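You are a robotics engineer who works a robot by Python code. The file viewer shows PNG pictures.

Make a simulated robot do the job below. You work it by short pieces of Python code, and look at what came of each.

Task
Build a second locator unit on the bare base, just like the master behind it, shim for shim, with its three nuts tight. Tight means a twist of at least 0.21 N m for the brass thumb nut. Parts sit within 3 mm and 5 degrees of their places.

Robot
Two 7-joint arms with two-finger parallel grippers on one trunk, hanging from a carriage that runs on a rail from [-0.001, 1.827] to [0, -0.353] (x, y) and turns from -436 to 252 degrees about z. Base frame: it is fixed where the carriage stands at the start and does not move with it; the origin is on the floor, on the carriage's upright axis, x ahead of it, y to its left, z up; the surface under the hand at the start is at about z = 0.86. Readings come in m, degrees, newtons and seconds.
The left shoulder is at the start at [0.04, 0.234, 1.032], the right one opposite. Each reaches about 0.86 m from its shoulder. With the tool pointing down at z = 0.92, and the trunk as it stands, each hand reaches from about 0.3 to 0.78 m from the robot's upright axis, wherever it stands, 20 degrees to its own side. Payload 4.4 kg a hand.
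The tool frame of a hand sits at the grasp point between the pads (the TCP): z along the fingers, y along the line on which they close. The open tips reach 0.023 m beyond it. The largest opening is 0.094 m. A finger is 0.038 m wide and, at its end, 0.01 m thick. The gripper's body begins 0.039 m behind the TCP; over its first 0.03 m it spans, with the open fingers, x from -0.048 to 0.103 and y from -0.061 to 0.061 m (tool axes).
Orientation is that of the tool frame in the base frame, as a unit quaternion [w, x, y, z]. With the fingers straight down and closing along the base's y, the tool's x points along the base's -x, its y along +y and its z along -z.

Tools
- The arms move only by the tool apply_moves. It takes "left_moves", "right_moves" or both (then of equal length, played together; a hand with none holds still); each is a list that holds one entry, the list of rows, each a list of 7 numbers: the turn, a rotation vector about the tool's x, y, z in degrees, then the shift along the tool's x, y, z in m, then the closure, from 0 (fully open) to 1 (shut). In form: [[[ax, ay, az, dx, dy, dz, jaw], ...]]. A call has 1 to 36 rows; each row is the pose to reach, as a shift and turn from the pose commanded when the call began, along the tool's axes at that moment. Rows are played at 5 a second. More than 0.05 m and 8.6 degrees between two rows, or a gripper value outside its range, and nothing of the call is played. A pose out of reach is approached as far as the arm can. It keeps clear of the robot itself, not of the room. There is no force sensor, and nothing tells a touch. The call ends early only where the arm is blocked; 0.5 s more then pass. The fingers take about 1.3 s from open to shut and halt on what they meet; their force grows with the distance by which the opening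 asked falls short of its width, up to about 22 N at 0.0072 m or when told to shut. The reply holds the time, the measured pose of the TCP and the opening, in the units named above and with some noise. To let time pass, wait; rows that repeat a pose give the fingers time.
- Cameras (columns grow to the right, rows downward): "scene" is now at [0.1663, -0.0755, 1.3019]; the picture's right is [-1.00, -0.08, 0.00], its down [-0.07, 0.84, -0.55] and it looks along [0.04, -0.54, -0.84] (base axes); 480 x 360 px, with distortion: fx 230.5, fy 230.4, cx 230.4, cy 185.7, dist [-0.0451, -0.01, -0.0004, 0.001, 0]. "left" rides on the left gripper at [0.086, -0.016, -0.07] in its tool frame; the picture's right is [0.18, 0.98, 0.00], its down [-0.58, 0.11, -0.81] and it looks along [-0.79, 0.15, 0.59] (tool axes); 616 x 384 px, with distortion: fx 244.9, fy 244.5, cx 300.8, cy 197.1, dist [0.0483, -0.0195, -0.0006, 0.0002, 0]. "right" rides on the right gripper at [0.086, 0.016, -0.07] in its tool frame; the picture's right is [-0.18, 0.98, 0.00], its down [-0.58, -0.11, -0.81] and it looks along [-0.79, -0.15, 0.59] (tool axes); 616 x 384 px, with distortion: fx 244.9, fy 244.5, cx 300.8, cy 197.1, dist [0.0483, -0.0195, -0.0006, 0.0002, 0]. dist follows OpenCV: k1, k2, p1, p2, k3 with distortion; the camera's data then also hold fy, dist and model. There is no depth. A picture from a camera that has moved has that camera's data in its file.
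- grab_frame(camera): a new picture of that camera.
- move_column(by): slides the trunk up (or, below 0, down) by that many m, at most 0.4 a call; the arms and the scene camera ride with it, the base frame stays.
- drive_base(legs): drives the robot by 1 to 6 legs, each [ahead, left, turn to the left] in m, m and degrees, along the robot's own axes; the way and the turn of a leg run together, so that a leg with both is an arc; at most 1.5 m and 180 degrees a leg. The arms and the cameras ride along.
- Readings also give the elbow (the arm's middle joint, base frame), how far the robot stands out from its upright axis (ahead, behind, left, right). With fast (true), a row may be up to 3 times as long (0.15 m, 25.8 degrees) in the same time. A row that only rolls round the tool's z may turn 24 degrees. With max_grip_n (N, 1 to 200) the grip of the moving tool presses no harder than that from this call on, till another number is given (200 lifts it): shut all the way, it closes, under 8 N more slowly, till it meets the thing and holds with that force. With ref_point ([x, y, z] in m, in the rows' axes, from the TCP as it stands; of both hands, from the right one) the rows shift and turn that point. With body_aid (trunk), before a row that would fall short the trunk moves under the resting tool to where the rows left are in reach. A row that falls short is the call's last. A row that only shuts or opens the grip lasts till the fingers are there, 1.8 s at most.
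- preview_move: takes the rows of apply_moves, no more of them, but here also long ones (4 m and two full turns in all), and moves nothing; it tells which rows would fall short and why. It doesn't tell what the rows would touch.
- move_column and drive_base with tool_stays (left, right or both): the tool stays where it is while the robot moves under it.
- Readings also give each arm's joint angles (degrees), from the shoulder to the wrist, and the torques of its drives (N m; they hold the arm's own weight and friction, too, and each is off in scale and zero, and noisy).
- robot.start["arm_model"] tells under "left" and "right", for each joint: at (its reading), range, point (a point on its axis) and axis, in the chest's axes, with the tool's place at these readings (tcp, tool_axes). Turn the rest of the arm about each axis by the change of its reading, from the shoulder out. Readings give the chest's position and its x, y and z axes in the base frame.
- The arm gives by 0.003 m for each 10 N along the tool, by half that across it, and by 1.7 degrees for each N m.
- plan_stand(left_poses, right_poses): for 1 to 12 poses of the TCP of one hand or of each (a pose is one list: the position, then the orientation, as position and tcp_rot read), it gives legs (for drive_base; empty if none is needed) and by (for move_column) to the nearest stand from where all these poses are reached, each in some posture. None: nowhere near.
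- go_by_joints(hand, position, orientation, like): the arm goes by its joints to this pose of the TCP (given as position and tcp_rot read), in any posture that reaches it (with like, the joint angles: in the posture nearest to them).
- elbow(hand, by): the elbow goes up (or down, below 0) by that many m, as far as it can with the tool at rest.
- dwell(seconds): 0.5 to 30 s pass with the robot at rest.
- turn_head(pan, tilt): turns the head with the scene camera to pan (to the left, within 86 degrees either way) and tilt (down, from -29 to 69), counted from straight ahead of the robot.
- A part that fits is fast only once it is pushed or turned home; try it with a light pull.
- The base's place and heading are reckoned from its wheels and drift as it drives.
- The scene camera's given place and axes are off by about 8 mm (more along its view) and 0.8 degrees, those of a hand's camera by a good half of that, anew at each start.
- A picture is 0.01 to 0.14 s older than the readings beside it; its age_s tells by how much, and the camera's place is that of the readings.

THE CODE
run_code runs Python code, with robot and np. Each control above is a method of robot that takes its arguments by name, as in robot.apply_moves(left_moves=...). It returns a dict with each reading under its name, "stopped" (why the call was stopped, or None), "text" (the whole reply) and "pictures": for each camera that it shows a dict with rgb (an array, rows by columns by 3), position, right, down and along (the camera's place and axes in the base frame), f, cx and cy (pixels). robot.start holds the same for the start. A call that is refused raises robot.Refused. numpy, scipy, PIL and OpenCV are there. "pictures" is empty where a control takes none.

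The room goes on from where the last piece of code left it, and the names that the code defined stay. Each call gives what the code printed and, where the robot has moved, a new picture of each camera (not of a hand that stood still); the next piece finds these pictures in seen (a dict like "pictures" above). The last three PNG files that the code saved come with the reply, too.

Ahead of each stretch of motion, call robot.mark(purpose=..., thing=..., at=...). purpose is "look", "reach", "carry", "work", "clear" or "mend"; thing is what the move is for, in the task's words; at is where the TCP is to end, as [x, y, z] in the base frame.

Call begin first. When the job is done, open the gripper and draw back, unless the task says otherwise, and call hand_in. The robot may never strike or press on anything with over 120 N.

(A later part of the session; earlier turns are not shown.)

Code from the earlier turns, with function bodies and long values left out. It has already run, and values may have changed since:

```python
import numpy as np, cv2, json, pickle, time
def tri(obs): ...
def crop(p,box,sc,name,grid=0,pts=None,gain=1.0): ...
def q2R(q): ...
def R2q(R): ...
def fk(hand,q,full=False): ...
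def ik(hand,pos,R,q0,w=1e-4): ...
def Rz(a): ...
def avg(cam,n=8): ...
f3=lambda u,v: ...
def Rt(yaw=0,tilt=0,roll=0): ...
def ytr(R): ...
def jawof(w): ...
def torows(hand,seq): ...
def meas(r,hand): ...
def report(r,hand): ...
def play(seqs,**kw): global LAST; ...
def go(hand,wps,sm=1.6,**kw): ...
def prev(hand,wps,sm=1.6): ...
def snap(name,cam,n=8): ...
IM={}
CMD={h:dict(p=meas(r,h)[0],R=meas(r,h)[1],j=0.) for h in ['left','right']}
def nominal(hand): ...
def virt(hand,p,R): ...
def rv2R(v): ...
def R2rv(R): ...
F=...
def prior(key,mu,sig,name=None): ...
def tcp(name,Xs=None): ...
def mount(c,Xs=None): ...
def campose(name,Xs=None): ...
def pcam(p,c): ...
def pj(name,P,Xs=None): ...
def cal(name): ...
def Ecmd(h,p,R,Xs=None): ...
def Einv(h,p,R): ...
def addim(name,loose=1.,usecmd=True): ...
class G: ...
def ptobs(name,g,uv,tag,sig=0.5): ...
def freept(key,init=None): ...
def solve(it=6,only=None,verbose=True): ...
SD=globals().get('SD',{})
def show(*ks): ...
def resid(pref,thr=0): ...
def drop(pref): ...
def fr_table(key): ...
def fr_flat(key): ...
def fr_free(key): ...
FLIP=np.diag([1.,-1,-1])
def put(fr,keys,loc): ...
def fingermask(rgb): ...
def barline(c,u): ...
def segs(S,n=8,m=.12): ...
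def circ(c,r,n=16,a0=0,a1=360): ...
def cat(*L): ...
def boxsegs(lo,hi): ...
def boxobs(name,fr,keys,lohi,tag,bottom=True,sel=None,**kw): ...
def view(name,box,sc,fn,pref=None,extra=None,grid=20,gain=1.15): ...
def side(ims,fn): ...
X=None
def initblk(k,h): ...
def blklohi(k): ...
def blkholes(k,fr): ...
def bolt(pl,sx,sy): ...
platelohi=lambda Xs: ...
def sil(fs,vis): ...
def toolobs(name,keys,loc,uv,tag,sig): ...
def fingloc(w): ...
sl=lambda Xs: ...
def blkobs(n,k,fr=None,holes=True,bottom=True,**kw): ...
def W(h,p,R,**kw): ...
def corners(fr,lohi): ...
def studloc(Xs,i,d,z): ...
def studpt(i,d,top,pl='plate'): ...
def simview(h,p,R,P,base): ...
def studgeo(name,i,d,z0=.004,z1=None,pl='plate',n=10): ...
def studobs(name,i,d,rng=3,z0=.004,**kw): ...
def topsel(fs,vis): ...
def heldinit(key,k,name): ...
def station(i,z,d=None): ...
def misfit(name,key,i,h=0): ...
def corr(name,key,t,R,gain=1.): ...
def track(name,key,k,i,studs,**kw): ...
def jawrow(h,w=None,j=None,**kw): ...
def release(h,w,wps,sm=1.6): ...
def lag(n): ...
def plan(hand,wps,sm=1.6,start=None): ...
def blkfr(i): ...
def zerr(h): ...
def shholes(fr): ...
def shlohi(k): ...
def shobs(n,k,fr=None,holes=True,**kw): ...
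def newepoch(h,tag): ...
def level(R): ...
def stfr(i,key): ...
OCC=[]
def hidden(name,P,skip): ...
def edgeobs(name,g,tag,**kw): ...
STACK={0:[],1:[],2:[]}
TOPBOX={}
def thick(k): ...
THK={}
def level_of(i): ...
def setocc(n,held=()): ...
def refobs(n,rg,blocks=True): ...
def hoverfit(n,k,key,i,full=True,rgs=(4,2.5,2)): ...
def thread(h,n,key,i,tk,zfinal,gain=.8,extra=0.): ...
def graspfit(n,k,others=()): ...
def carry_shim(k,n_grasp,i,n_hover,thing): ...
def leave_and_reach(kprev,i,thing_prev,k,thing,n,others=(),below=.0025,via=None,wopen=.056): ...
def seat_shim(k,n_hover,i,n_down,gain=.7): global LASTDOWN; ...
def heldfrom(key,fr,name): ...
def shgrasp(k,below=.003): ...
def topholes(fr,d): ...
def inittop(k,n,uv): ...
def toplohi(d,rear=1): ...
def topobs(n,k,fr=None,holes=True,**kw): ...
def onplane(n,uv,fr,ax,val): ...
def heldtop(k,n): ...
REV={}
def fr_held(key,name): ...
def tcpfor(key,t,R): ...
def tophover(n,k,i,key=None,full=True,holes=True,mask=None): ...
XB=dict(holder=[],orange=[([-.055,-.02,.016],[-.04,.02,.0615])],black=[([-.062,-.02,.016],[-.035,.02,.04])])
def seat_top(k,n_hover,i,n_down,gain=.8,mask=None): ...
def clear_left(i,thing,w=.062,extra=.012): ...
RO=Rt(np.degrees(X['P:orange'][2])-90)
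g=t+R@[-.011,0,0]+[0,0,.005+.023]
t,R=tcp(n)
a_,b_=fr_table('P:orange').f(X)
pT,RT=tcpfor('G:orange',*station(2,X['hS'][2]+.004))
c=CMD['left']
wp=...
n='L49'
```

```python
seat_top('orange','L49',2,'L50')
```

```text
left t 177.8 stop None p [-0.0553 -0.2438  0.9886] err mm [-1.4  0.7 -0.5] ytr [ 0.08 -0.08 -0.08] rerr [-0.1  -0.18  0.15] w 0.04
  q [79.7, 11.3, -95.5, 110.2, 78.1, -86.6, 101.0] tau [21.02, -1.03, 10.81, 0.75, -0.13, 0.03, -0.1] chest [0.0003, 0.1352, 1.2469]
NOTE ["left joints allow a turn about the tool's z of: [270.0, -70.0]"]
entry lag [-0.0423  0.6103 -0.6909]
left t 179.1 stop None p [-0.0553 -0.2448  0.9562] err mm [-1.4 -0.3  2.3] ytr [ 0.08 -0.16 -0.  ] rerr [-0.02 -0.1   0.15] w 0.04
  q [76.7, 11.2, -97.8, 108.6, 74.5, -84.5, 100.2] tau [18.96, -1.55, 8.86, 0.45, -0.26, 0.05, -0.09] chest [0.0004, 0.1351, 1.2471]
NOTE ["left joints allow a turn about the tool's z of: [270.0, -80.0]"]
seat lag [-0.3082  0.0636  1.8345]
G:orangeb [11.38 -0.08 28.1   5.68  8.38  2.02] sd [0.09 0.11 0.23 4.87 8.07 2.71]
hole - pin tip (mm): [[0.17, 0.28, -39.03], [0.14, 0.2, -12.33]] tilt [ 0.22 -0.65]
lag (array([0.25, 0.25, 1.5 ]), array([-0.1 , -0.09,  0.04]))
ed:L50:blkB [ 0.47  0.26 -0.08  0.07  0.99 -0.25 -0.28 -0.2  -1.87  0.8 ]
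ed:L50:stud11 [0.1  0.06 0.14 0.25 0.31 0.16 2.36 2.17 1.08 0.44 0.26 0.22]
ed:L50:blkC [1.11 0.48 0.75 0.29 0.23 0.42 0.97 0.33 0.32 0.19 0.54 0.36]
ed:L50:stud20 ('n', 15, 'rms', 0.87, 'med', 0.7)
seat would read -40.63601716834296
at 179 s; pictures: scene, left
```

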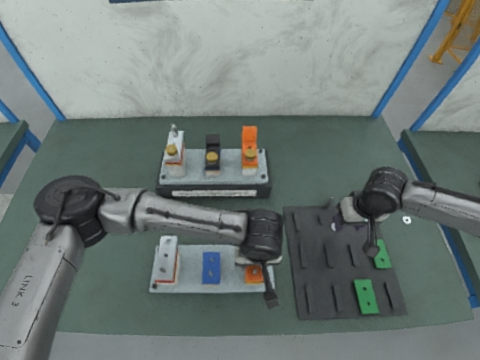

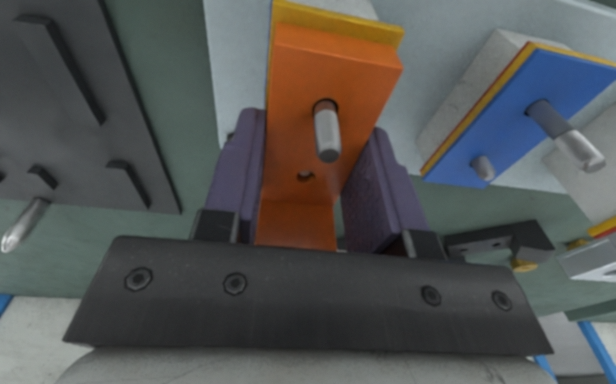

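```python
up=clear_left(2,'orange guide',extra=.026);STACK[2].append('orange');TOPBOX[2]=[([-.055,-.02,.045],[-.036,.02,.108])]
snap('L51','left',12)
t,R=fr_table('P:black').f(X);yK=np.degrees(X['P:black'][2])+90;RK=Rt(yK);g=t+R@[-.037,0,0]+[0,0,.012+.023];print(g,yK)
robot.mark(purpose="reach",thing="black rest",at=g.tolist())
r=go('left',[dict(p=[.03,-.262,1.032],R=Rt(-10)),dict(p=[.20,-.335,1.025],R=Rt(-42),v=.042),W('left',g+[0.004,0.006,.085],RK,v=.035),W('left',g+[0,0,.05],RK,v=.025),W('left',g,RK,v=.016)])
n='L52';snap(n,'left',16);addim(n)
view(n,(100,0,520,260),3.6,'a.png',extra=np.r_[topholes(fr_table('P:black'),'dK').f(X),corners(fr_table('P:black'),toplohi('dK'))],gain=2.2)
```

```text
left t 181.0 stop None p [-0.0552 -0.2433  1.0198] err mm [-1.3  1.2  1.1] ytr [ 0.08 -0.16 -0.  ] rerr [-0.02 -0.1   0.15] w 0.0616
  q [82.2, 11.4, -93.1, 111.6, 81.4, -88.5, 101.6] tau [19.77, -0.43, 8.87, 0.12, 0.06, -0.08, -0.12] chest [0.0003, 0.135, 1.2471]
NOTE ["left joints allow a turn about the tool's z of: [270.0, -70.0]"]
[ 0.2424 -0.3977  0.8946] -53.12256516556994
left t 184.7 stop None p [ 0.2436 -0.3984  0.8948] err mm [ 0.2 -0.9  0.5] ytr [-53.02   0.22   0.07] rerr [ 0.06 -0.18  0.04] w 0.0616
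  q [74.5, 44.8, -98.4, 93.8, 77.2, -71.6, 0.0] tau [19.22, 2.25, 8.15, 0.13, -0.04, 0.08, -0.1] chest [0.0004, 0.1349, 1.2474]
NOTE ["left joints allow a turn about the tool's z of: [170.0, -170.0]"]
at 185 s; pictures: scene, left, a.png
```

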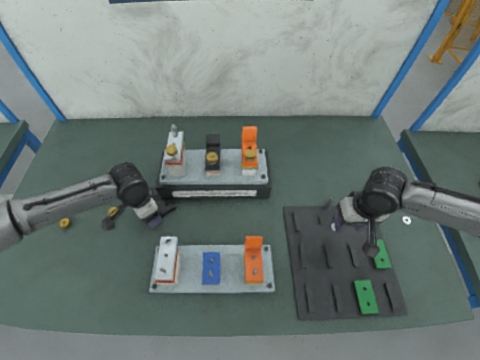

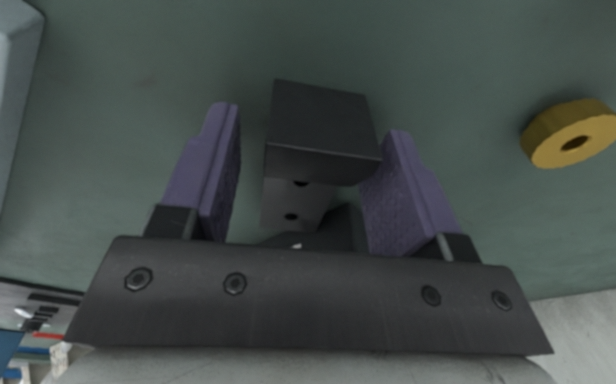

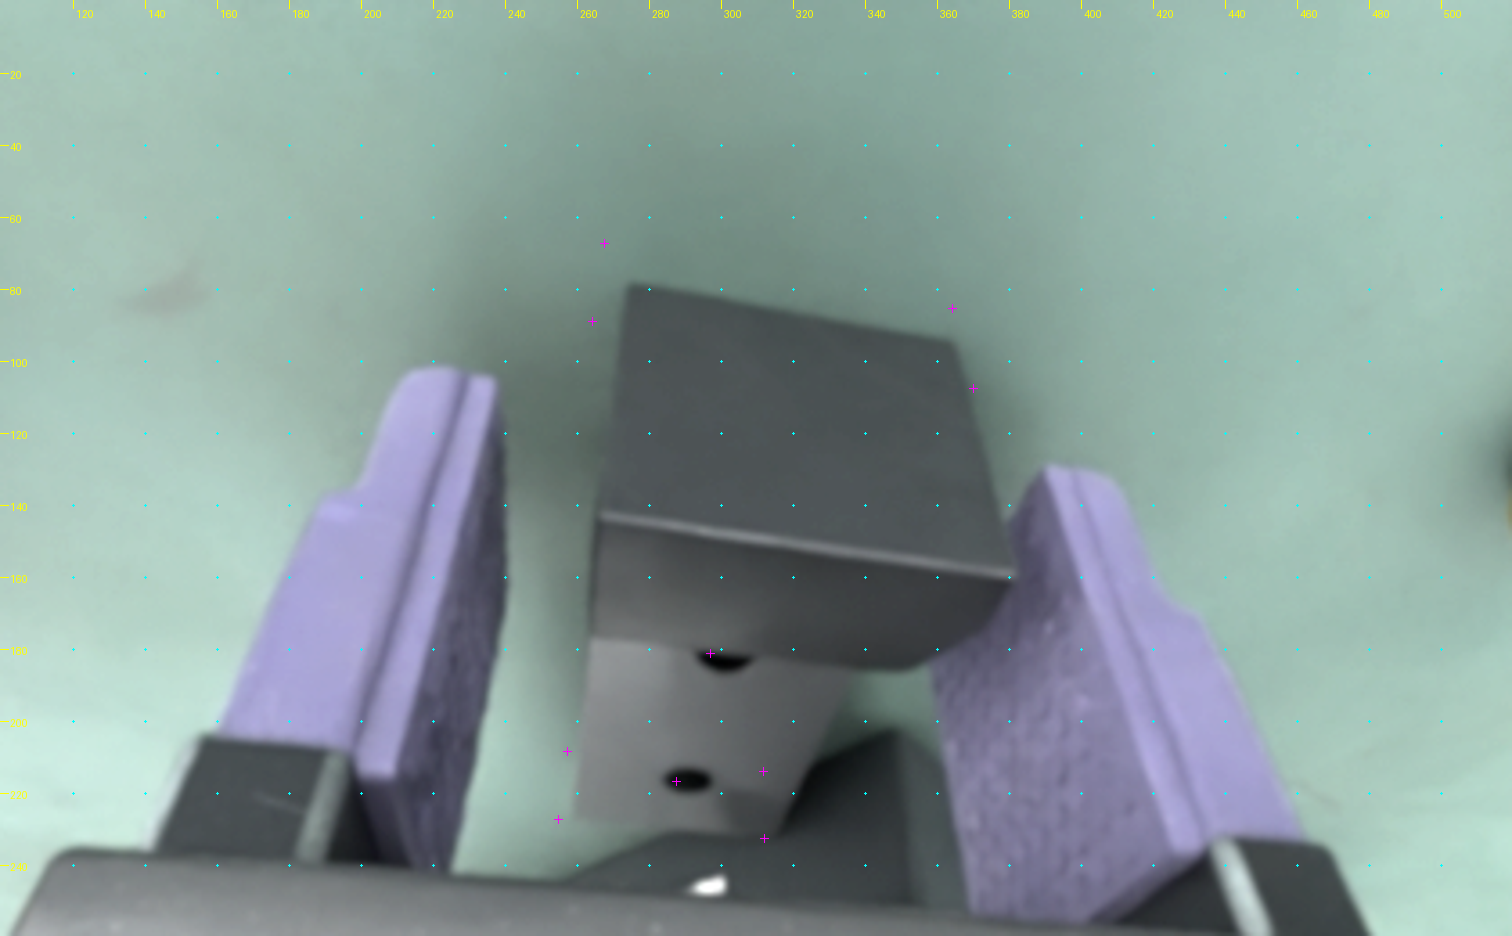

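```python
fK=fr_table('P:black')
ptobs('L52',put(fK,['dK'],lambda Xs:[[-Xs['dK'][1],s*Xs['dK'][2]/2,z] for z in(0,Xs['dK'][5]) for s in(1,-1)]+[[Xs['dK'][0],s*Xs['dK'][2]/2,Xs['dK'][3]] for s in(1,-1)]),[(273.7,77.8),(364.5,94.5),(266,141.5),(382,159),(258.5,226.5),(316,231.5)],'cor',sig=.7)
ptobs('L52',topholes(fK,'dK'),[(290.3,216),(300.8,181.7)],'hblack',sig=.5)
print(pj('L52',put(fK,['dK'],lambda Xs:[[-.06,.02,0],[-.06,-.02,0]]).f(X)))
prior('dK',[.0357,.062,.0397,.0156,.036,.04],[.0003,.004,.0002,.0003,.006,.004])
solve(4,verbose=False);resid('pt:L52');show('dK','P:black')
def blackobs(n,fr,rng):
    def loc(Xs):
        f,r_,w,h,_,hp=Xs['dK'];w=w/2
        return cat(segs([[[-r_,-w,0],[-r_,w,0]],[[-r_,w,0],[-r_,w,hp]],[[-r_,-w,0],[-r_,-w,hp]],[[-.012,w,h],[f,w,h]],[[-.012,-w,h],[f,-w,h]],[[f,-w,h],[f,w,h]]],12,.1))
    edgeobs(n,put(fr,['dK'],loc),'black',rng=rng,thr=3)
    edgeobs(n,put(fr,['dB','dK'],lambda Xs:cat(circ([Xs['dB'][2]/2,0,Xs['dK'][3]],Xs['dB'][3],14))),'blackh',rng=2,neff=10,thr=3)
for rg in [3,2]:
    blackobs('L52',fK,rg);solve(3,verbose=False)
n='L52';resid('ed:'+n);print(lag(n));show('dK','P:black');t,R=tcp(n);a_,b_=fK.f(X);print('in tool',R.T@(a_-t)*1000,np.degrees(R2rv(R.T@b_@FLIP@Rz(180))))
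resid('ed:R28:bla');resid('ed:L16:bla');resid('pt:L1:hb');resid('pt:S1:hb')
view(n,(200,50,420,260),5,'a.png',gain=2.2)
```

```text
[[358.2941  98.2658]
 [266.9572  81.9437]]
pt:L52:cor [  96.41    0.18  -92.08  -34.83  123.67    0.07 -118.73  -36.27   55.68    6.24  -58.29   -3.84]
pt:L52:hblack [-0.21  0.98 -0.89 -0.32]
dK [35.81 68.9  39.84 15.8  36.   38.67] sd [0.24 0.49 0.19 0.16 6.   0.5 ]
P:black [  213.11  -420.18 -2495.04] sd [0.25 0.29 6.56]
ed:L52:black ('n', 23, 'rms', 0.35, 'med', 0.07)
ed:L52:blackh ('n', 14, 'rms', 0.3, 'med', 0.24)
(array([ 0.35, -0.08,  0.54]), array([-0.03,  0.14,  0.11]))
dK [35.91 69.16 39.76 15.73 36.   38.77] sd [0.19 0.41 0.13 0.16 6.   0.48]
P:black [  213.29  -420.48 -2503.44] sd [0.23 0.26 1.97]
in tool [-37.1789   0.3004  35.9383] [-0.0593  0.1663  0.4287]
ed:R28:black ('n', 29, 'rms', 0.22, 'med', 0.11)
ed:L16:black ('n', 16, 'rms', 0.39, 'med', 0.18)
pt:L1:hblack [-0.18  0.14  0.06 -0.09]
pt:S1:hblack [0.15 0.09 0.02 0.02]
at 185 s; pictures: a.png
```

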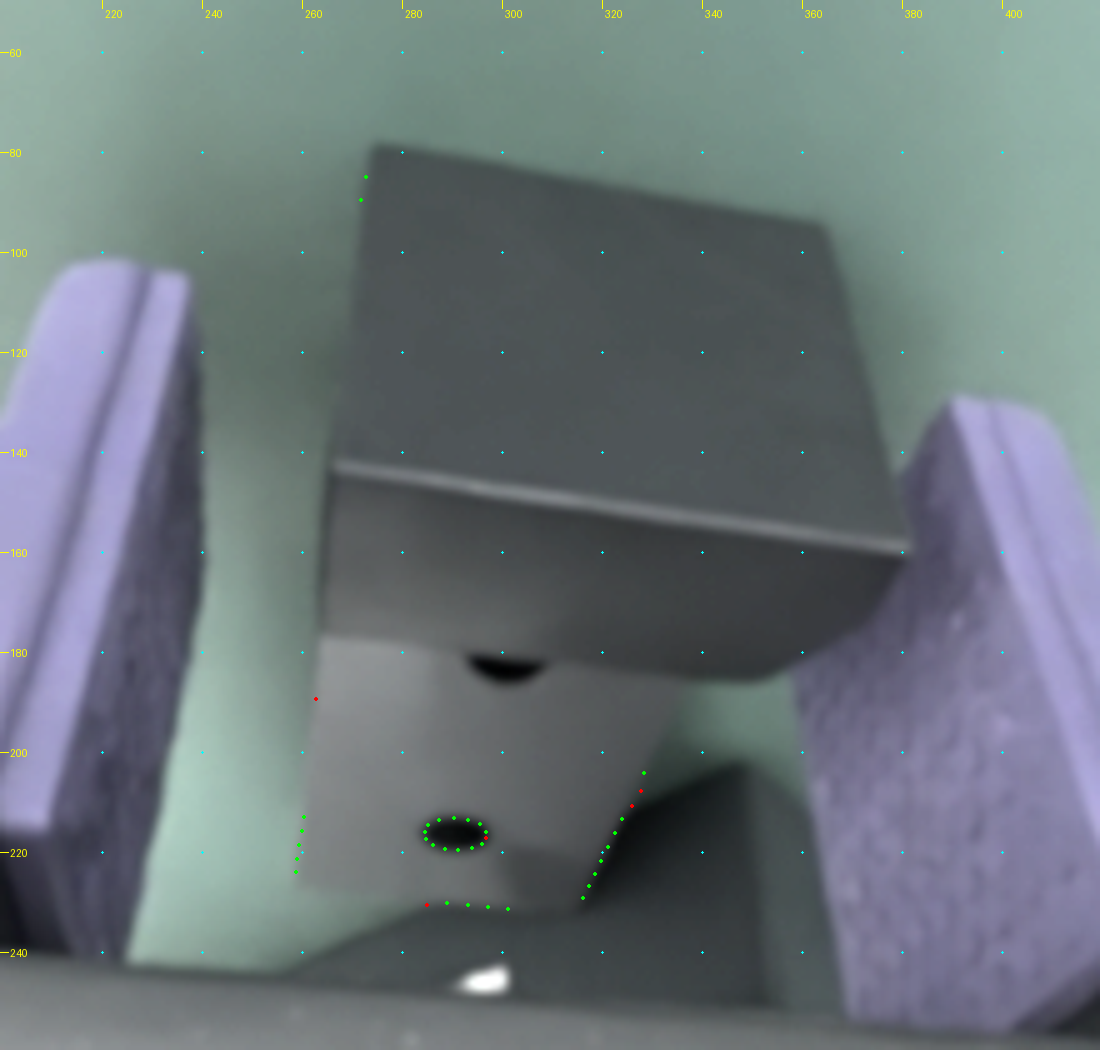

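```python
ptobs('L52',put(fK,['dK'],lambda Xs:[[-Xs['dK'][1],s*Xs['dK'][2]/2,z] for z in(0,Xs['dK'][5]) for s in(-1,1)]+[[Xs['dK'][0],s*Xs['dK'][2]/2,Xs['dK'][3]] for s in(-1,1)]),[(273.7,77.8),(364.5,94.5),(266,141.5),(382,159),(258.5,226.5),(316,231.5)],'cor',sig=.7)
X['dK'][1]=.061;drop('ed:L52');solve(4,verbose=False)
for rg in [3,2]:
    blackobs('L52',fK,rg);solve(3,verbose=False)
n='L52';resid('pt:L52');resid('ed:'+n);print(lag(n));show('dK','P:black');t,R=tcp(n);a_,b_=fK.f(X);print('in tool',R.T@(a_-t)*1000,np.degrees(R2rv(R.T@b_@FLIP@Rz(180))))
r=jawrow('left',j=1.)
heldtop('black','L52');show('G:black');print(REV)
pT,RT=tcpfor('G:black',*station(1,X['hS'][1]+.004));c=CMD['left'];print(pT,ytr(RT))
```

```text
pt:L52:cor [-0.14 -0.45  0.66 -0.25 -0.79  0.22  0.29 -0.39 -0.23  0.56 -1.59  0.83]
pt:L52:hblack [ 0.41  0.5   0.32 -0.71]
ed:L52:black ('n', 48, 'rms', 0.31, 'med', 0.12)
ed:L52:blackh ('n', 14, 'rms', 0.27, 'med', 0.24)
(array([ 0.34, -0.1 ,  0.61]), array([-0.03,  0.15,  0.11]))
dK [35.81 61.93 39.75 15.76 36.   39.26] sd [0.2  0.27 0.11 0.14 6.   0.27]
P:black [  213.22  -420.49 -2501.98] sd [0.23 0.26 1.8 ]
in tool [-37.2213   0.2457  36.0308] [-0.0647  0.1673  0.344 ]
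left t 186.0 stop None p [ 0.2435 -0.3983  0.8948] err mm [ 0.1 -0.8  0.5] ytr [-53.02   0.22   0.07] rerr [ 0.06 -0.18  0.04] w 0.04
  q [74.4, 44.8, -98.4, 93.8, 77.2, -71.6, 0.1] tau [19.52, 1.96, 8.1, 0.25, 0.03, -0.04, -0.11] chest [0.0003, 0.1349, 1.2474]
NOTE ["left joints allow a turn about the tool's z of: [170.0, -170.0]"]
G:black [-37.22   0.    36.03   0.     2.92   0.  ] sd [-0.  0.  0.  0.  0.  0.]
{'G:holder': np.False_, 'G:holderb': np.False_, 'G:orange': np.False_, 'G:orangeb': np.False_, 'G:black': np.True_}
[ 0.0506 -0.2697  0.9926] [-179.9221    0.1675    0.    ]
at 186 s; pictures: scene, left
```

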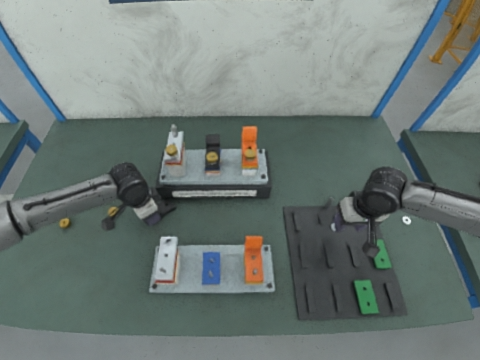

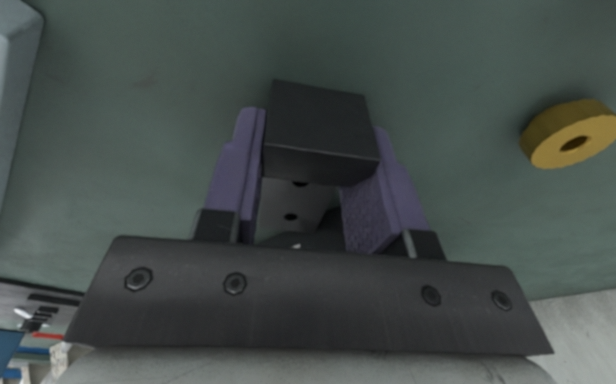

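```python
wp=[dict(p=c['p']+[.003,.008,.05],v=.022),dict(p=[.235,-.35,1.035],R=Rt(-80),v=.04),dict(p=[.125,-.29,1.04],R=Rt(-145)),W('left',pT+[0,0,.028],RT,v=.03),W('left',pT,RT,v=.012)]
prev('left',wp)
robot.mark(purpose="carry",thing="black rest",at=(pT-[0,0,.045]).tolist())
go('left',wp);n='L53';snap(n,'left',24);addim(n)
_topobs=topobs
def topobs(n,k,fr=None,holes=True,**kw):
    if k=='black' and fr is not None: return blackobs(n,fr,kw['rng'])
    return _topobs(n,k,fr,holes,**kw)
XB['black']=[]
tophover(n,'black',1);resid('ed:'+n)
view(n,(0,0,616,260),2.6,'a.png',extra=[studpt(1,0,1).f(X)[0]],gain=1.4)
```

```text
23 rows every row is in reach
left t 191.0 stop None p [ 0.0497 -0.2701  0.9921] err mm [-1.4 -0.2 -0.1] ytr [-179.51   -0.08    0.08] rerr [ 0.1   0.26 -0.27] w 0.04
  q [84.8, 27.5, -99.8, 118.4, 80.0, -81.5, -86.5] tau [20.7, 0.19, 9.98, 0.25, -0.07, 0.1, -0.13] chest [0.0008, 0.1364, 1.2454]
NOTE ["left joints allow a turn about the tool's z of: [80.0, -270.0]"]
G:black [-37.43  -0.06  35.82   0.25   7.46  -0.72] sd [0.36 0.11 0.33 4.55 4.59 1.49]
hole - pin tip (mm): [[-0.54, 0.36, 3.78], [-0.33, 0.28, 29.27]] tilt [0.03 0.48]
lag (array([-0.23,  0.12, -0.13]), array([-0.18,  0.03,  0.28]))
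ed:L53:stud00 ('n', 28, 'rms', 0.72, 'med', 0.3)
ed:L53:plate [ 1.14 -0.21  1.09  1.14]
ed:L53:stud00 ('n', 28, 'rms', 0.72, 'med', 0.3)
ed:L53:blkB [ 0.16  0.01  0.19  0.7   0.97 -0.16 -0.24  0.08 -0.09  0.   -0.06 -0.06]
ed:L53:stud20 ('n', 14, 'rms', 0.39, 'med', 0.33)
ed:L53:blkA [-0.32 -0.19  0.14  0.89]
ed:L53:plate [ 1.14 -0.21  1.09  1.14]
ed:L53:black ('n', 56, 'rms', 0.2, 'med', 0.13)
ed:L53:blackh ('n', 14, 'rms', 0.32, 'med', 0.14)
at 191 s; pictures: scene, left, a.png
```

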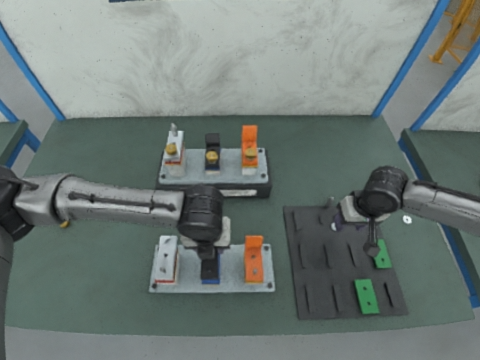

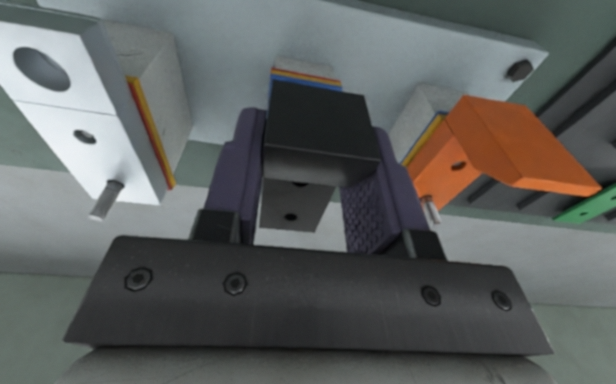

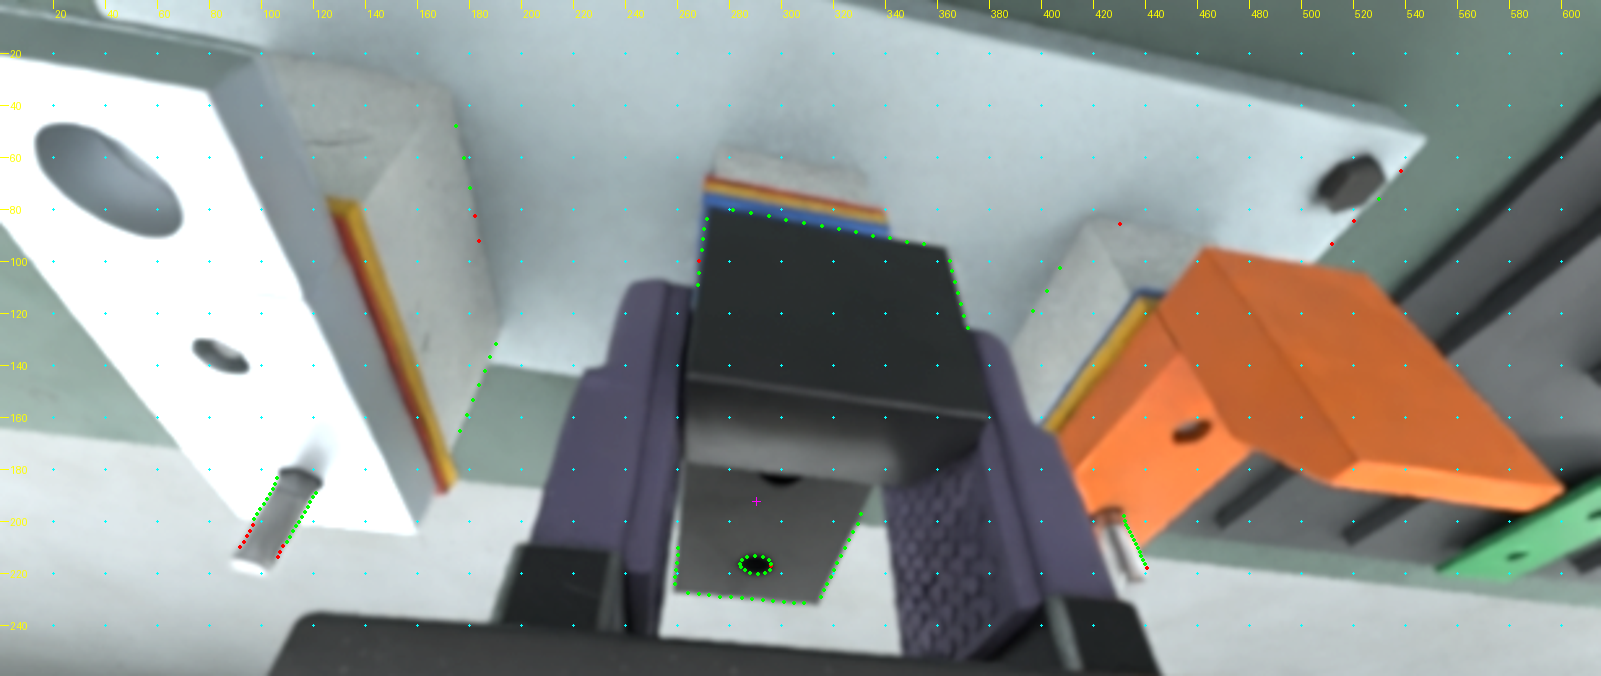

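```python
seat_top('black','L53',1,'L54')
```

```text
left t 192.2 stop None p [ 0.0504 -0.2694  0.9837] err mm [-1.2  0.8  0.8] ytr [-179.51   -0.08    0.08] rerr [ 0.1   0.26 -0.27] w 0.04
  q [84.0, 27.5, -100.3, 118.0, 79.0, -81.0, -86.6] tau [20.69, -0.74, 10.0, 0.7, -0.01, 0.06, -0.08] chest [0.0008, 0.1364, 1.2454]
NOTE ["left joints allow a turn about the tool's z of: [80.0, -270.0]"]
entry lag [ 0.1011  0.5335 -0.1874]
left t 193.6 stop None p [ 0.0509 -0.2694  0.95  ] err mm [-0.7  0.8  2.2] ytr [-179.51    0.16    0.  ] rerr [ 0.02  0.01 -0.27] w 0.04
  q [80.8, 26.9, -102.3, 115.9, 75.4, -79.0, -87.3] tau [19.36, -0.27, 8.69, 0.0, -0.55, 0.13, -0.07] chest [0.0009, 0.1365, 1.2456]
NOTE ["left joints allow a turn about the tool's z of: [80.0, -270.0]"]
seat lag [-0.1431  0.139   1.335 ]
G:blackb [-37.68  -0.08  36.13   2.66   3.83   1.7 ] sd [0.2  0.1  0.2  4.51 4.09 1.53]
hole - pin tip (mm): [[-0.01, -0.03, -38.91], [0.16, -0.11, -13.67]] tilt [-0.07  0.09]
lag (array([-0.11, -0.31,  1.68]), array([0.  , 0.07, 0.36]))
ed:L54:stud10 ('n', 15, 'rms', 0.93, 'med', 0.63)
ed:L54:plate [ 1.29 -0.49  0.97  0.92  1.08]
ed:L54:blackh [0.29 0.84 1.19]
seat would read -40.655567276304396
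at 194 s; pictures: scene, left
```

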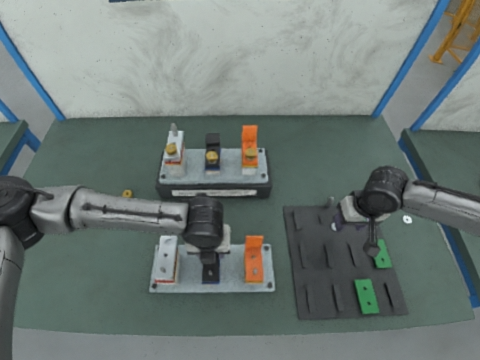

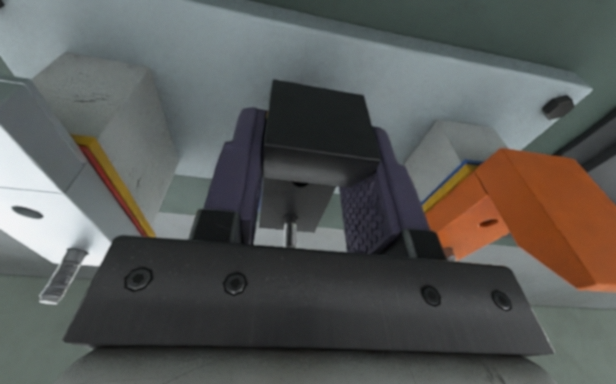

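```python
side([crop(IM['L52'],(505,85,616,185),6,None,grid=10,gain=1.8),crop(IM['L11'],(0,205,140,275),6,None,grid=10,gain=1.8)],'a.png')
side([crop(IM['L44'],(0,275,60,335),7,None,grid=10,gain=1.8),crop(IM['R23'],(495,175,555,225),7,None,grid=10,gain=1.5),crop(IM['R32'],(5,170,105,280),6,None,grid=10,gain=1.3)],'b.png')
```

```text
at 194 s; pictures: a.png, b.png
```

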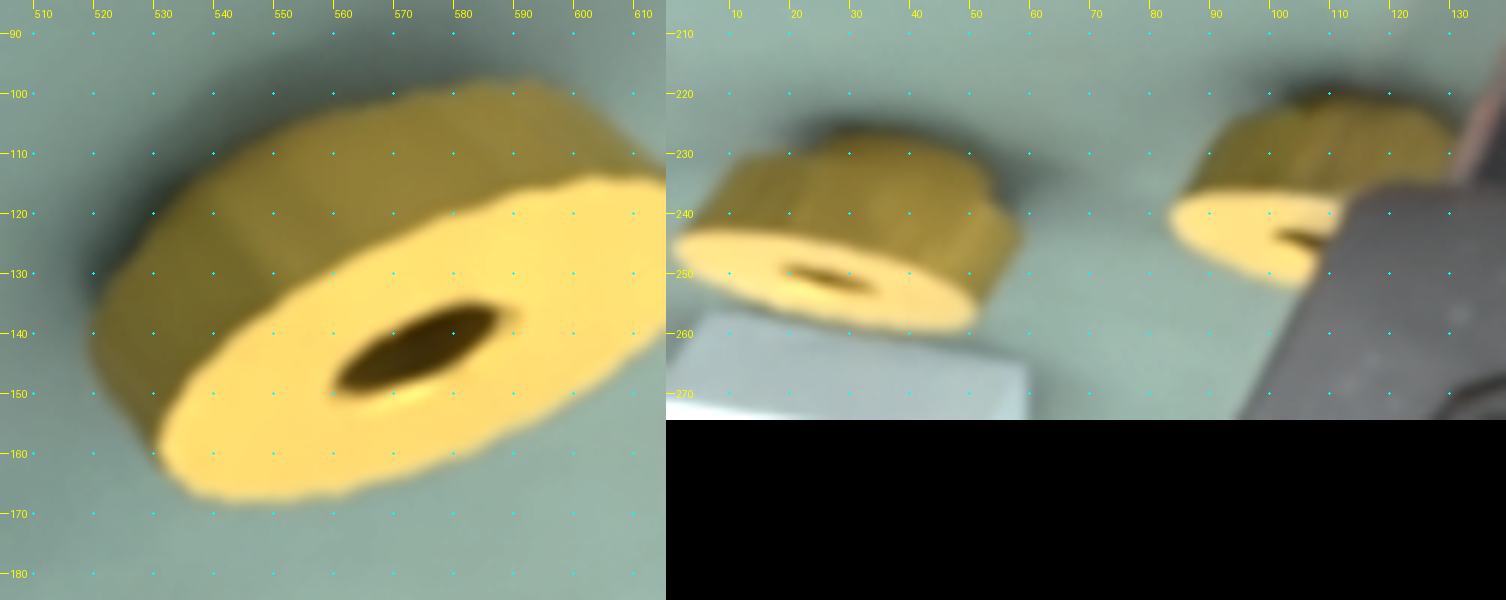

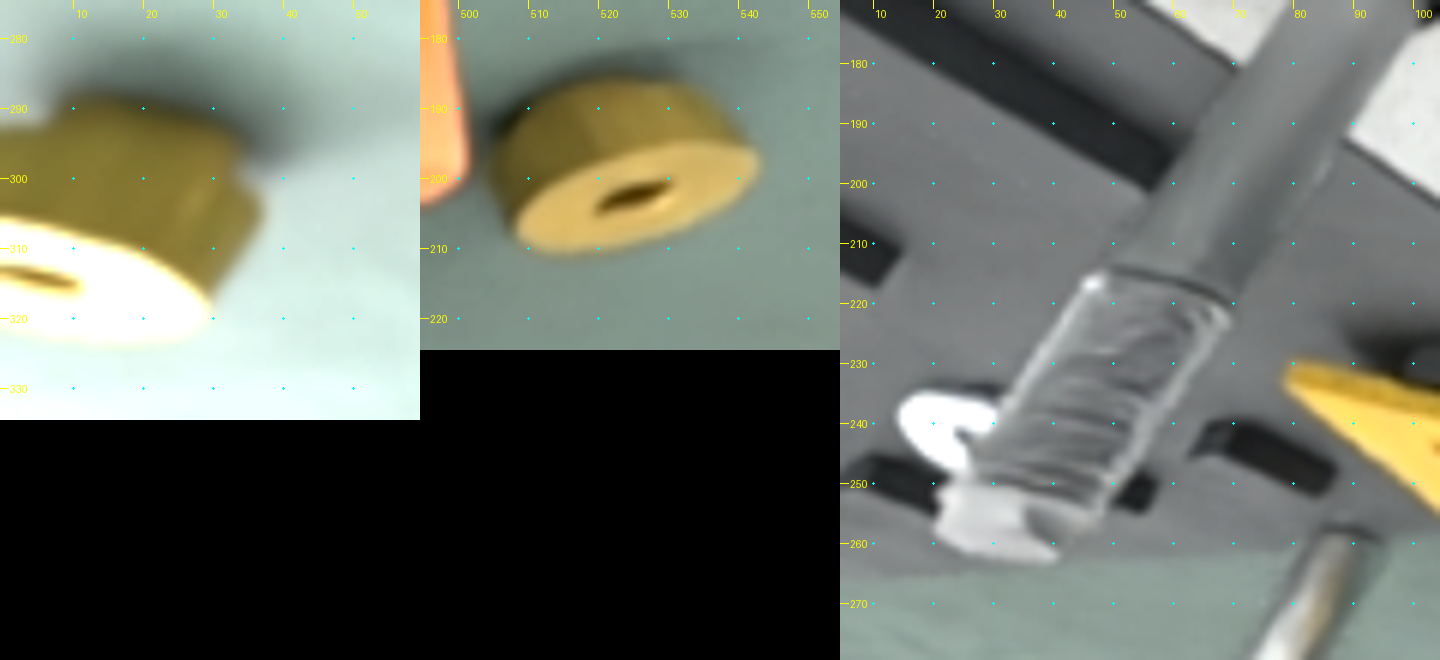

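```python
prior('dN',[.015,.017,.004,.011,.01],[.002,.003,.001,.003,.002])  # head r, height, hole r, head height, neck r
for k,xy in dict(N1=(.33,-.47),N2=X['p:nut2'][:2],N3=X['p:nut3'][:2]).items(): prior('P:'+k,np.r_[xy,0.],[.02,.02,1e-3])
ncen=lambda fr:put(fr,['dN'],lambda Xs:[0,0,Xs['dN'][1]])
for k,o in dict(N1=dict(L43=(273.7,207.8),S1=(94.3,150.2),L11=(107.5,245),L16=(497,233.5)),N2=dict(L52=(574,143),R23=(524.7,202.8),L4=(353.5,142.2),L11=(26.5,251),S1=(73,170),L16=(547.5,216.7)),N3=dict(L7=(477.8,168),S1=(9.3,184.3),L8=(520,177.8),L43=(79,219.3))).items():
    for n,uv in o.items(): ptobs(n,ncen(fr_table('P:'+k)),uv,'c'+k,sig=.7)
solve(4,verbose=False)
def nutobs(n,k,fr,rng,sides=True,hole=True,mask=None):
    t,R=fr.f(X);cl=R.T@(campose(n)[0]-t);a=np.degrees(np.arctan2(cl[1],cl[0]))
    edgeobs(n,put(fr,['dN'],lambda Xs:cat(circ([0,0,Xs['dN'][1]],Xs['dN'][0],36))),k,rng=rng,mask=mask)
    if sides: edgeobs(n,put(fr,['dN'],lambda Xs:cat(circ([0,0,Xs['dN'][1]-Xs['dN'][3]],Xs['dN'][0],14,a-70,a+70))),k+'s',rng=rng,neff=8,mask=mask)
    if hole: edgeobs(n,put(fr,['dN'],lambda Xs:cat(circ([0,0,Xs['dN'][1]],Xs['dN'][2],12))),k+'h',rng=1.5,neff=5,mask=mask)
for rg in [4,3,2]:
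    for k,ns in dict(N1=['L43','L19'],N2=['L52','R23','R22','L4','L10'],N3=['L7','L8','L43','L45','L46']).items():
        for n in ns: nutobs(n,k,fr_table('P:'+k),rg,sides=n in('L52','R23','R22','L4','L7'),hole=n in('L43','L19','L4','L52'))
    solve(3,verbose=False)
show('dN','P:N1','P:N2','P:N3','ZT');resid('ed:L52:N');resid('ed:R23:N');resid('ed:L43:N');resid('pt:L43:c');resid('pt:L11:c')
up=clear_left(1,'black rest',extra=.04);STACK[1].append('black');TOPBOX[1]=[([-.062,-.02,.03],[-.035,.02,.073])]
snap('L55','left',12)
```

```text
dN [14.54 16.56  4.3  11.16 10.  ] sd [0.04 0.13 0.12 0.16 2.  ]
P:N1 [ 331.24 -469.71    0.  ] sd [0.2  0.24 1.  ]
P:N2 [ 363.05 -409.7     0.  ] sd [0.15 0.18 1.  ]
P:N3 [ 509.05 -372.11   -0.  ] sd [0.23 0.22 1.  ]
ZT [859.48] sd [0.26]
ed:R23:N2 ('n', 36, 'rms', 0.1, 'med', 0.07)
ed:R23:N2s ('n', 14, 'rms', 0.91, 'med', 0.58)
ed:L43:N1 ('n', 36, 'rms', 0.14, 'med', 0.11)
ed:L43:N1h [ 0.34  0.12 -0.13 -0.26 -0.46 -0.43 -0.37 -0.08  0.11  0.31  0.35  0.36]
ed:L43:N3 ('n', 36, 'rms', 0.19, 'med', 0.15)
ed:L43:N3h [ 0.13 -0.2  -0.33 -0.36 -0.18 -0.07  0.53  0.51  0.33  0.33  0.63  0.37]
pt:L43:cor [ 0.33 -0.42 -0.82 -0.12]
pt:L43:cN1 [0.48 0.47]
pt:L43:cN3 [-0.6   0.17]
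pt:L11:cN1 [-80.53   6.43]
pt:L11:cN2 [81.92 -5.34]
left t 195.5 stop None p [ 0.0508 -0.27    1.0207] err mm [-0.8  0.2  2.1] ytr [179.92   0.08  -0.08] rerr [-0.06  0.09  0.29] w 0.0621
  q [87.0, 27.9, -98.1, 119.0, 83.2, -83.0, -87.2] tau [18.95, 0.19, 8.23, -0.03, -0.02, -0.01, -0.1] chest [0.0004, 0.1345, 1.2485]
NOTE ["left joints allow a turn about the tool's z of: [80.0, -260.0]"]
at 196 s; pictures: scene, left
```

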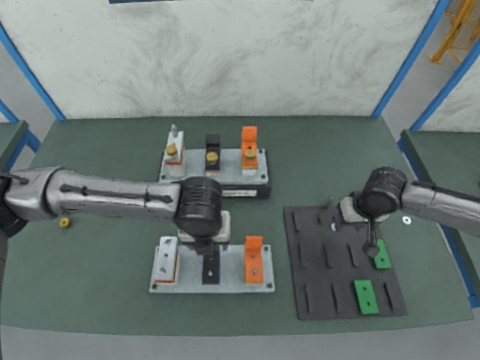

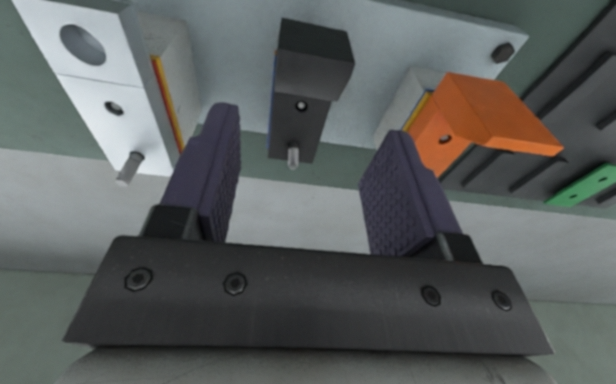

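```python
drop('pt:L11:c')
pre=np.r_[X['P:N2'][:2],.955]
robot.mark(purpose="reach",thing="brass thumb nut",at=pre.tolist())
go('left',[dict(p=[.10,-.283,1.032],R=Rt(-160)),dict(p=[.26,-.345,1.025],R=Rt(-95),w=.046),W('left',pre,Rt(-45))])
n='L56';snap(n,'left',16);addim(n);snap('S56','scene')
for rg in [3,2]:
    setocc(n);nutobs(n,'N2',fr_table('P:N2'),rg);nutobs(n,'N1',fr_table('P:N1'),rg);OCC.clear();solve(2,verbose=False)
print(lag(n));resid('ed:'+n)
# washers: frame at the top face
prior('dW',[.0135,.0045,.002],[.002,.0007,.0005])
WO=dict(W1=dict(R43=(314.3,109.8),R37=(126.2,193),L18=(17.8,126.8),R1=(374.3,79),S1=(372.5,189),R39=(171.5,219.5)),W2=dict(R43=(69.7,162),R1=(250,111),S1=(461,182),R33=(130,246)),W3=dict(R1=(302,111.2),R43=(178.5,165.5)))
for k,o in WO.items():
    P_=tri([(cal(n),uv) for n,uv in o.items()])[0];X['P:'+k]=np.r_[P_,0,0,0];prior('P:'+k,X['P:'+k].copy(),[.01,.01,.01,1e-3,.4,.4])
    for n,uv in o.items(): ptobs(n,put(fr_free('P:'+k),[],lambda Xs:[0,0,0]),uv,'c'+k,sig=.8)
X['P:W1'][5]=-.3
def wobs(n,k,fr,rng,hole=True,mask=None):
    edgeobs(n,put(fr,['dW'],lambda Xs:cat(circ([0,0,0],Xs['dW'][0],32))),k,rng=rng,mask=mask,thr=8)
    if hole: edgeobs(n,put(fr,['dW'],lambda Xs:cat(circ([0,0,0],Xs['dW'][1],12))),k+'h',rng=min(rng,2),neff=6,mask=mask,thr=8)
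for rg in [4,3,2,2]:
    for k,ns in dict(W1=['R43','R37','R39','R1','L18','R40'],W2=['R43','R1','R33'],W3=['R1','R43']).items():
        for n in ns: wobs(n,k,fr_free('P:'+k),rg,hole=(n,k) in(('R43','W1'),('R39','W1')),mask=(lambda u,v:u<175 or v>172) if (n,k)==('R43','W3') else ((lambda u,v:u<305) if (n,k)==('R1','W3') else None))
    solve(3,verbose=False,only=['dW','P:W1','P:W2','P:W3','T:R43'])
show('dW')
for k in WO: print(k,X['P:'+k][:3],np.round(np.degrees(X['P:'+k][4:]),1),np.round(SD['P:'+k][:3]*1000,1),np.round(np.degrees(SD['P:'+k][4:]),1),fr_free('P:'+k).f(X)[1][:,2])
for k in F:
    if ':W' in k and k.startswith('ed'): resid(k)
side([view('R43',(40,80,350,200),4,None,pref='W',grid=10),view('R39',(130,180,230,260),4,None,pref='W',grid=10)],'a.png')
```

```text
left t 199.8 stop None p [ 0.3627 -0.4101  0.9562] err mm [-1.2 -0.9  1.7] ytr [-45.18  -0.04   0.11] rerr [0.07 0.02 0.3 ] w 0.0458
  q [79.6, 57.0, -96.1, 91.6, 84.0, -75.4, -8.4] tau [17.97, 2.53, 8.37, -0.58, -0.12, 0.07, -0.11] chest [-0.0012, 0.1349, 1.2468]
NOTE ["left joints allow a turn about the tool's z of: [160.0, -180.0]"]
(array([ 0.14, -0.1 ,  0.32]), array([ 0.1 ,  0.07, -0.08]))
ed:L56:N2 ('n', 36, 'rms', 0.21, 'med', 0.16)
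ed:L56:N2s [ 0.17 -0.02  0.4  -0.23  0.06  0.47  0.43  0.08 -0.03]
ed:L56:N2h [ 0.62  0.41  0.55  0.52  0.49  0.1  -0.44 -0.82 -1.02 -0.53 -0.04  0.44]
ed:L56:N1 ('n', 36, 'rms', 0.13, 'med', 0.1)
ed:L56:N1s ('n', 14, 'rms', 0.54, 'med', 0.31)
ed:L56:N1h [ 0.33  0.42  0.49  0.41  0.1  -0.33 -0.43 -0.37 -0.53 -0.25  0.39  0.34]
dW [13.    4.24  2.  ] sd [0.04 0.09 0.5 ]
W1 [-0.3105 -0.3549  0.8724] [  3.  -18.6] [0.1 0.1 0.1] [0.4 0.5] [0.0511 0.3189 0.9464]
W2 [-0.5489 -0.3765  0.8628] [ 0.2 -0.1] [0.3 0.3 0.3] [0.6 0.7] [0.0042 0.0025 1.    ]
W3 [-0.4463 -0.3937  0.8687] [ 0.3 -0.6] [0.3 0.4 0.5] [1.5 0.8] [0.0044 0.0097 0.9999]
ed:R43:W1 ('n', 32, 'rms', 0.13, 'med', 0.1)
ed:R43:W1h [ 0.06  0.03 -0.13 -0.02  0.17  0.18 -0.27 -0.44 -0.5  -0.58 -0.76 -0.29]
ed:R43:W1h [ 0.06  0.03 -0.13 -0.02  0.17  0.18 -0.27 -0.44 -0.5  -0.58 -0.76 -0.29]
ed:R37:W1 ('n', 32, 'rms', 0.13, 'med', 0.1)
ed:R39:W1 ('n', 27, 'rms', 0.23, 'med', 0.12)
ed:R39:W1h [ 0.39  0.32  0.44  0.31 -0.06  0.09 -0.41 -0.39 -0.16  0.31  0.18  0.46]
ed:R39:W1h [ 0.39  0.32  0.44  0.31 -0.06  0.09 -0.41 -0.39 -0.16  0.31  0.18  0.46]
ed:R1:W1 ('n', 32, 'rms', 0.17, 'med', 0.13)
ed:L18:W1 ('n', 28, 'rms', 0.25, 'med', 0.18)
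ed:R40:W1 ('n', 32, 'rms', 0.23, 'med', 0.15)
ed:R43:W2 ('n', 32, 'rms', 0.15, 'med', 0.12)
ed:R1:W2 ('n', 32, 'rms', 0.1, 'med', 0.06)
ed:R33:W2 [-0.11 -0.26 -0.45 -0.14  0.23  0.07 -0.11 -0.26]
ed:R1:W3 ('n', 20, 'rms', 0.22, 'med', 0.14)
ed:R43:W3 ('n', 22, 'rms', 0.15, 'med', 0.05)
at 200 s; pictures: scene, left, a.png
```

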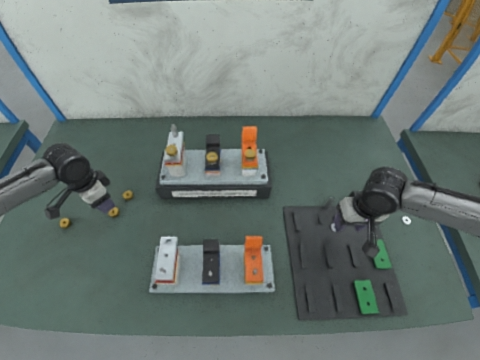

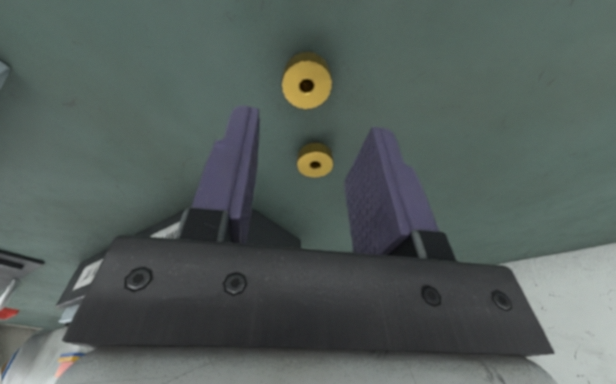

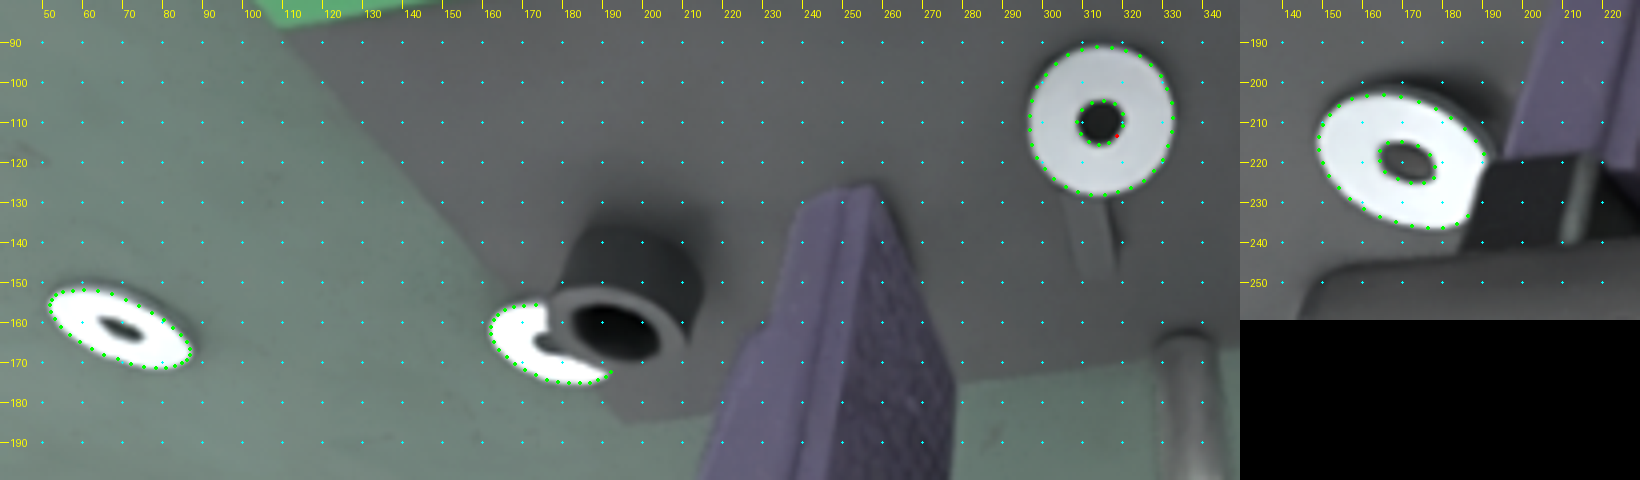

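```python
TW=.0025
t,R=fr_free('P:W1').f(X);nn=R[:,2];yW=np.degrees(np.arctan2(nn[1],nn[0]))-90;tl=np.degrees(np.arccos(nn[2]));RW=Rt(yW,tl-1);print(yW,tl)
g=t-RW[:,2]*(.023-TW-.0007)-RW[:,0]*.009
print(g,[g+RW@[sx*.019,sy*.021,.023] for sx in(-1,1) for sy in(-1,1)])
robot.mark(purpose="reach",thing="washer",at=g.tolist())
go('right',[W('right',g-RW[:,2]*.025,RW,v=.025),W('right',g,RW,v=.01)],sm=1.2)
n='R57';snap(n,'right',16);addim(n)
for rg in [4,2]:
    setocc(n);wobs(n,'W1',fr_free('P:W1'),rg);OCC.clear();solve(3,verbose=False,only=['T:'+n,'P:W1'])
resid('ed:'+n);print(lag(n));t,R=tcp(n);a_,b_=fr_free('P:W1').f(X);print('in tool',R.T@(a_-t)*1000,R.T@b_[:,2])
view(n,(200,60,420,220),5,'a.png',grid=10)
```

```text
-9.109832751865042 18.84095663575348
[-0.3109 -0.3573  0.894 ] [array([-0.3356, -0.3788,  0.8779]), array([-0.2942, -0.3855,  0.8779]), array([-0.3299, -0.3431,  0.8663]), array([-0.2884, -0.3497,  0.8663])]
right t 201.5 stop None p [-0.3107 -0.3572  0.8948] err mm [1.3 0.2 0.8] ytr [-8.86 17.54  0.03] rerr [-0.15  0.16 -0.28] w 0.0424
  q [79.2, 55.6, -110.0, 108.8, 54.9, -59.1, 74.6] tau [17.24, 1.8, 6.44, 2.35, -0.38, 0.13, -0.03] chest [-0.0012, 0.1349, 1.2468]
NOTE ["right joints allow a turn about the tool's z of: [110.0, -260.0]"]
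ed:R57:W1 ('n', 32, 'rms', 0.15, 'med', 0.12)
ed:R57:W1h [ 0.6   0.68  0.62  0.3   0.44  0.38  0.31 -0.27 -0.48 -0.39  0.21  0.69]
(array([-0.09,  0.61,  0.03]), array([ 0.2 , -0.03,  0.21]))
in tool [ 8.3827  0.2113 19.9994] [ 0.022  -0.0016 -0.9998]
at 202 s; pictures: scene, right, a.png
```

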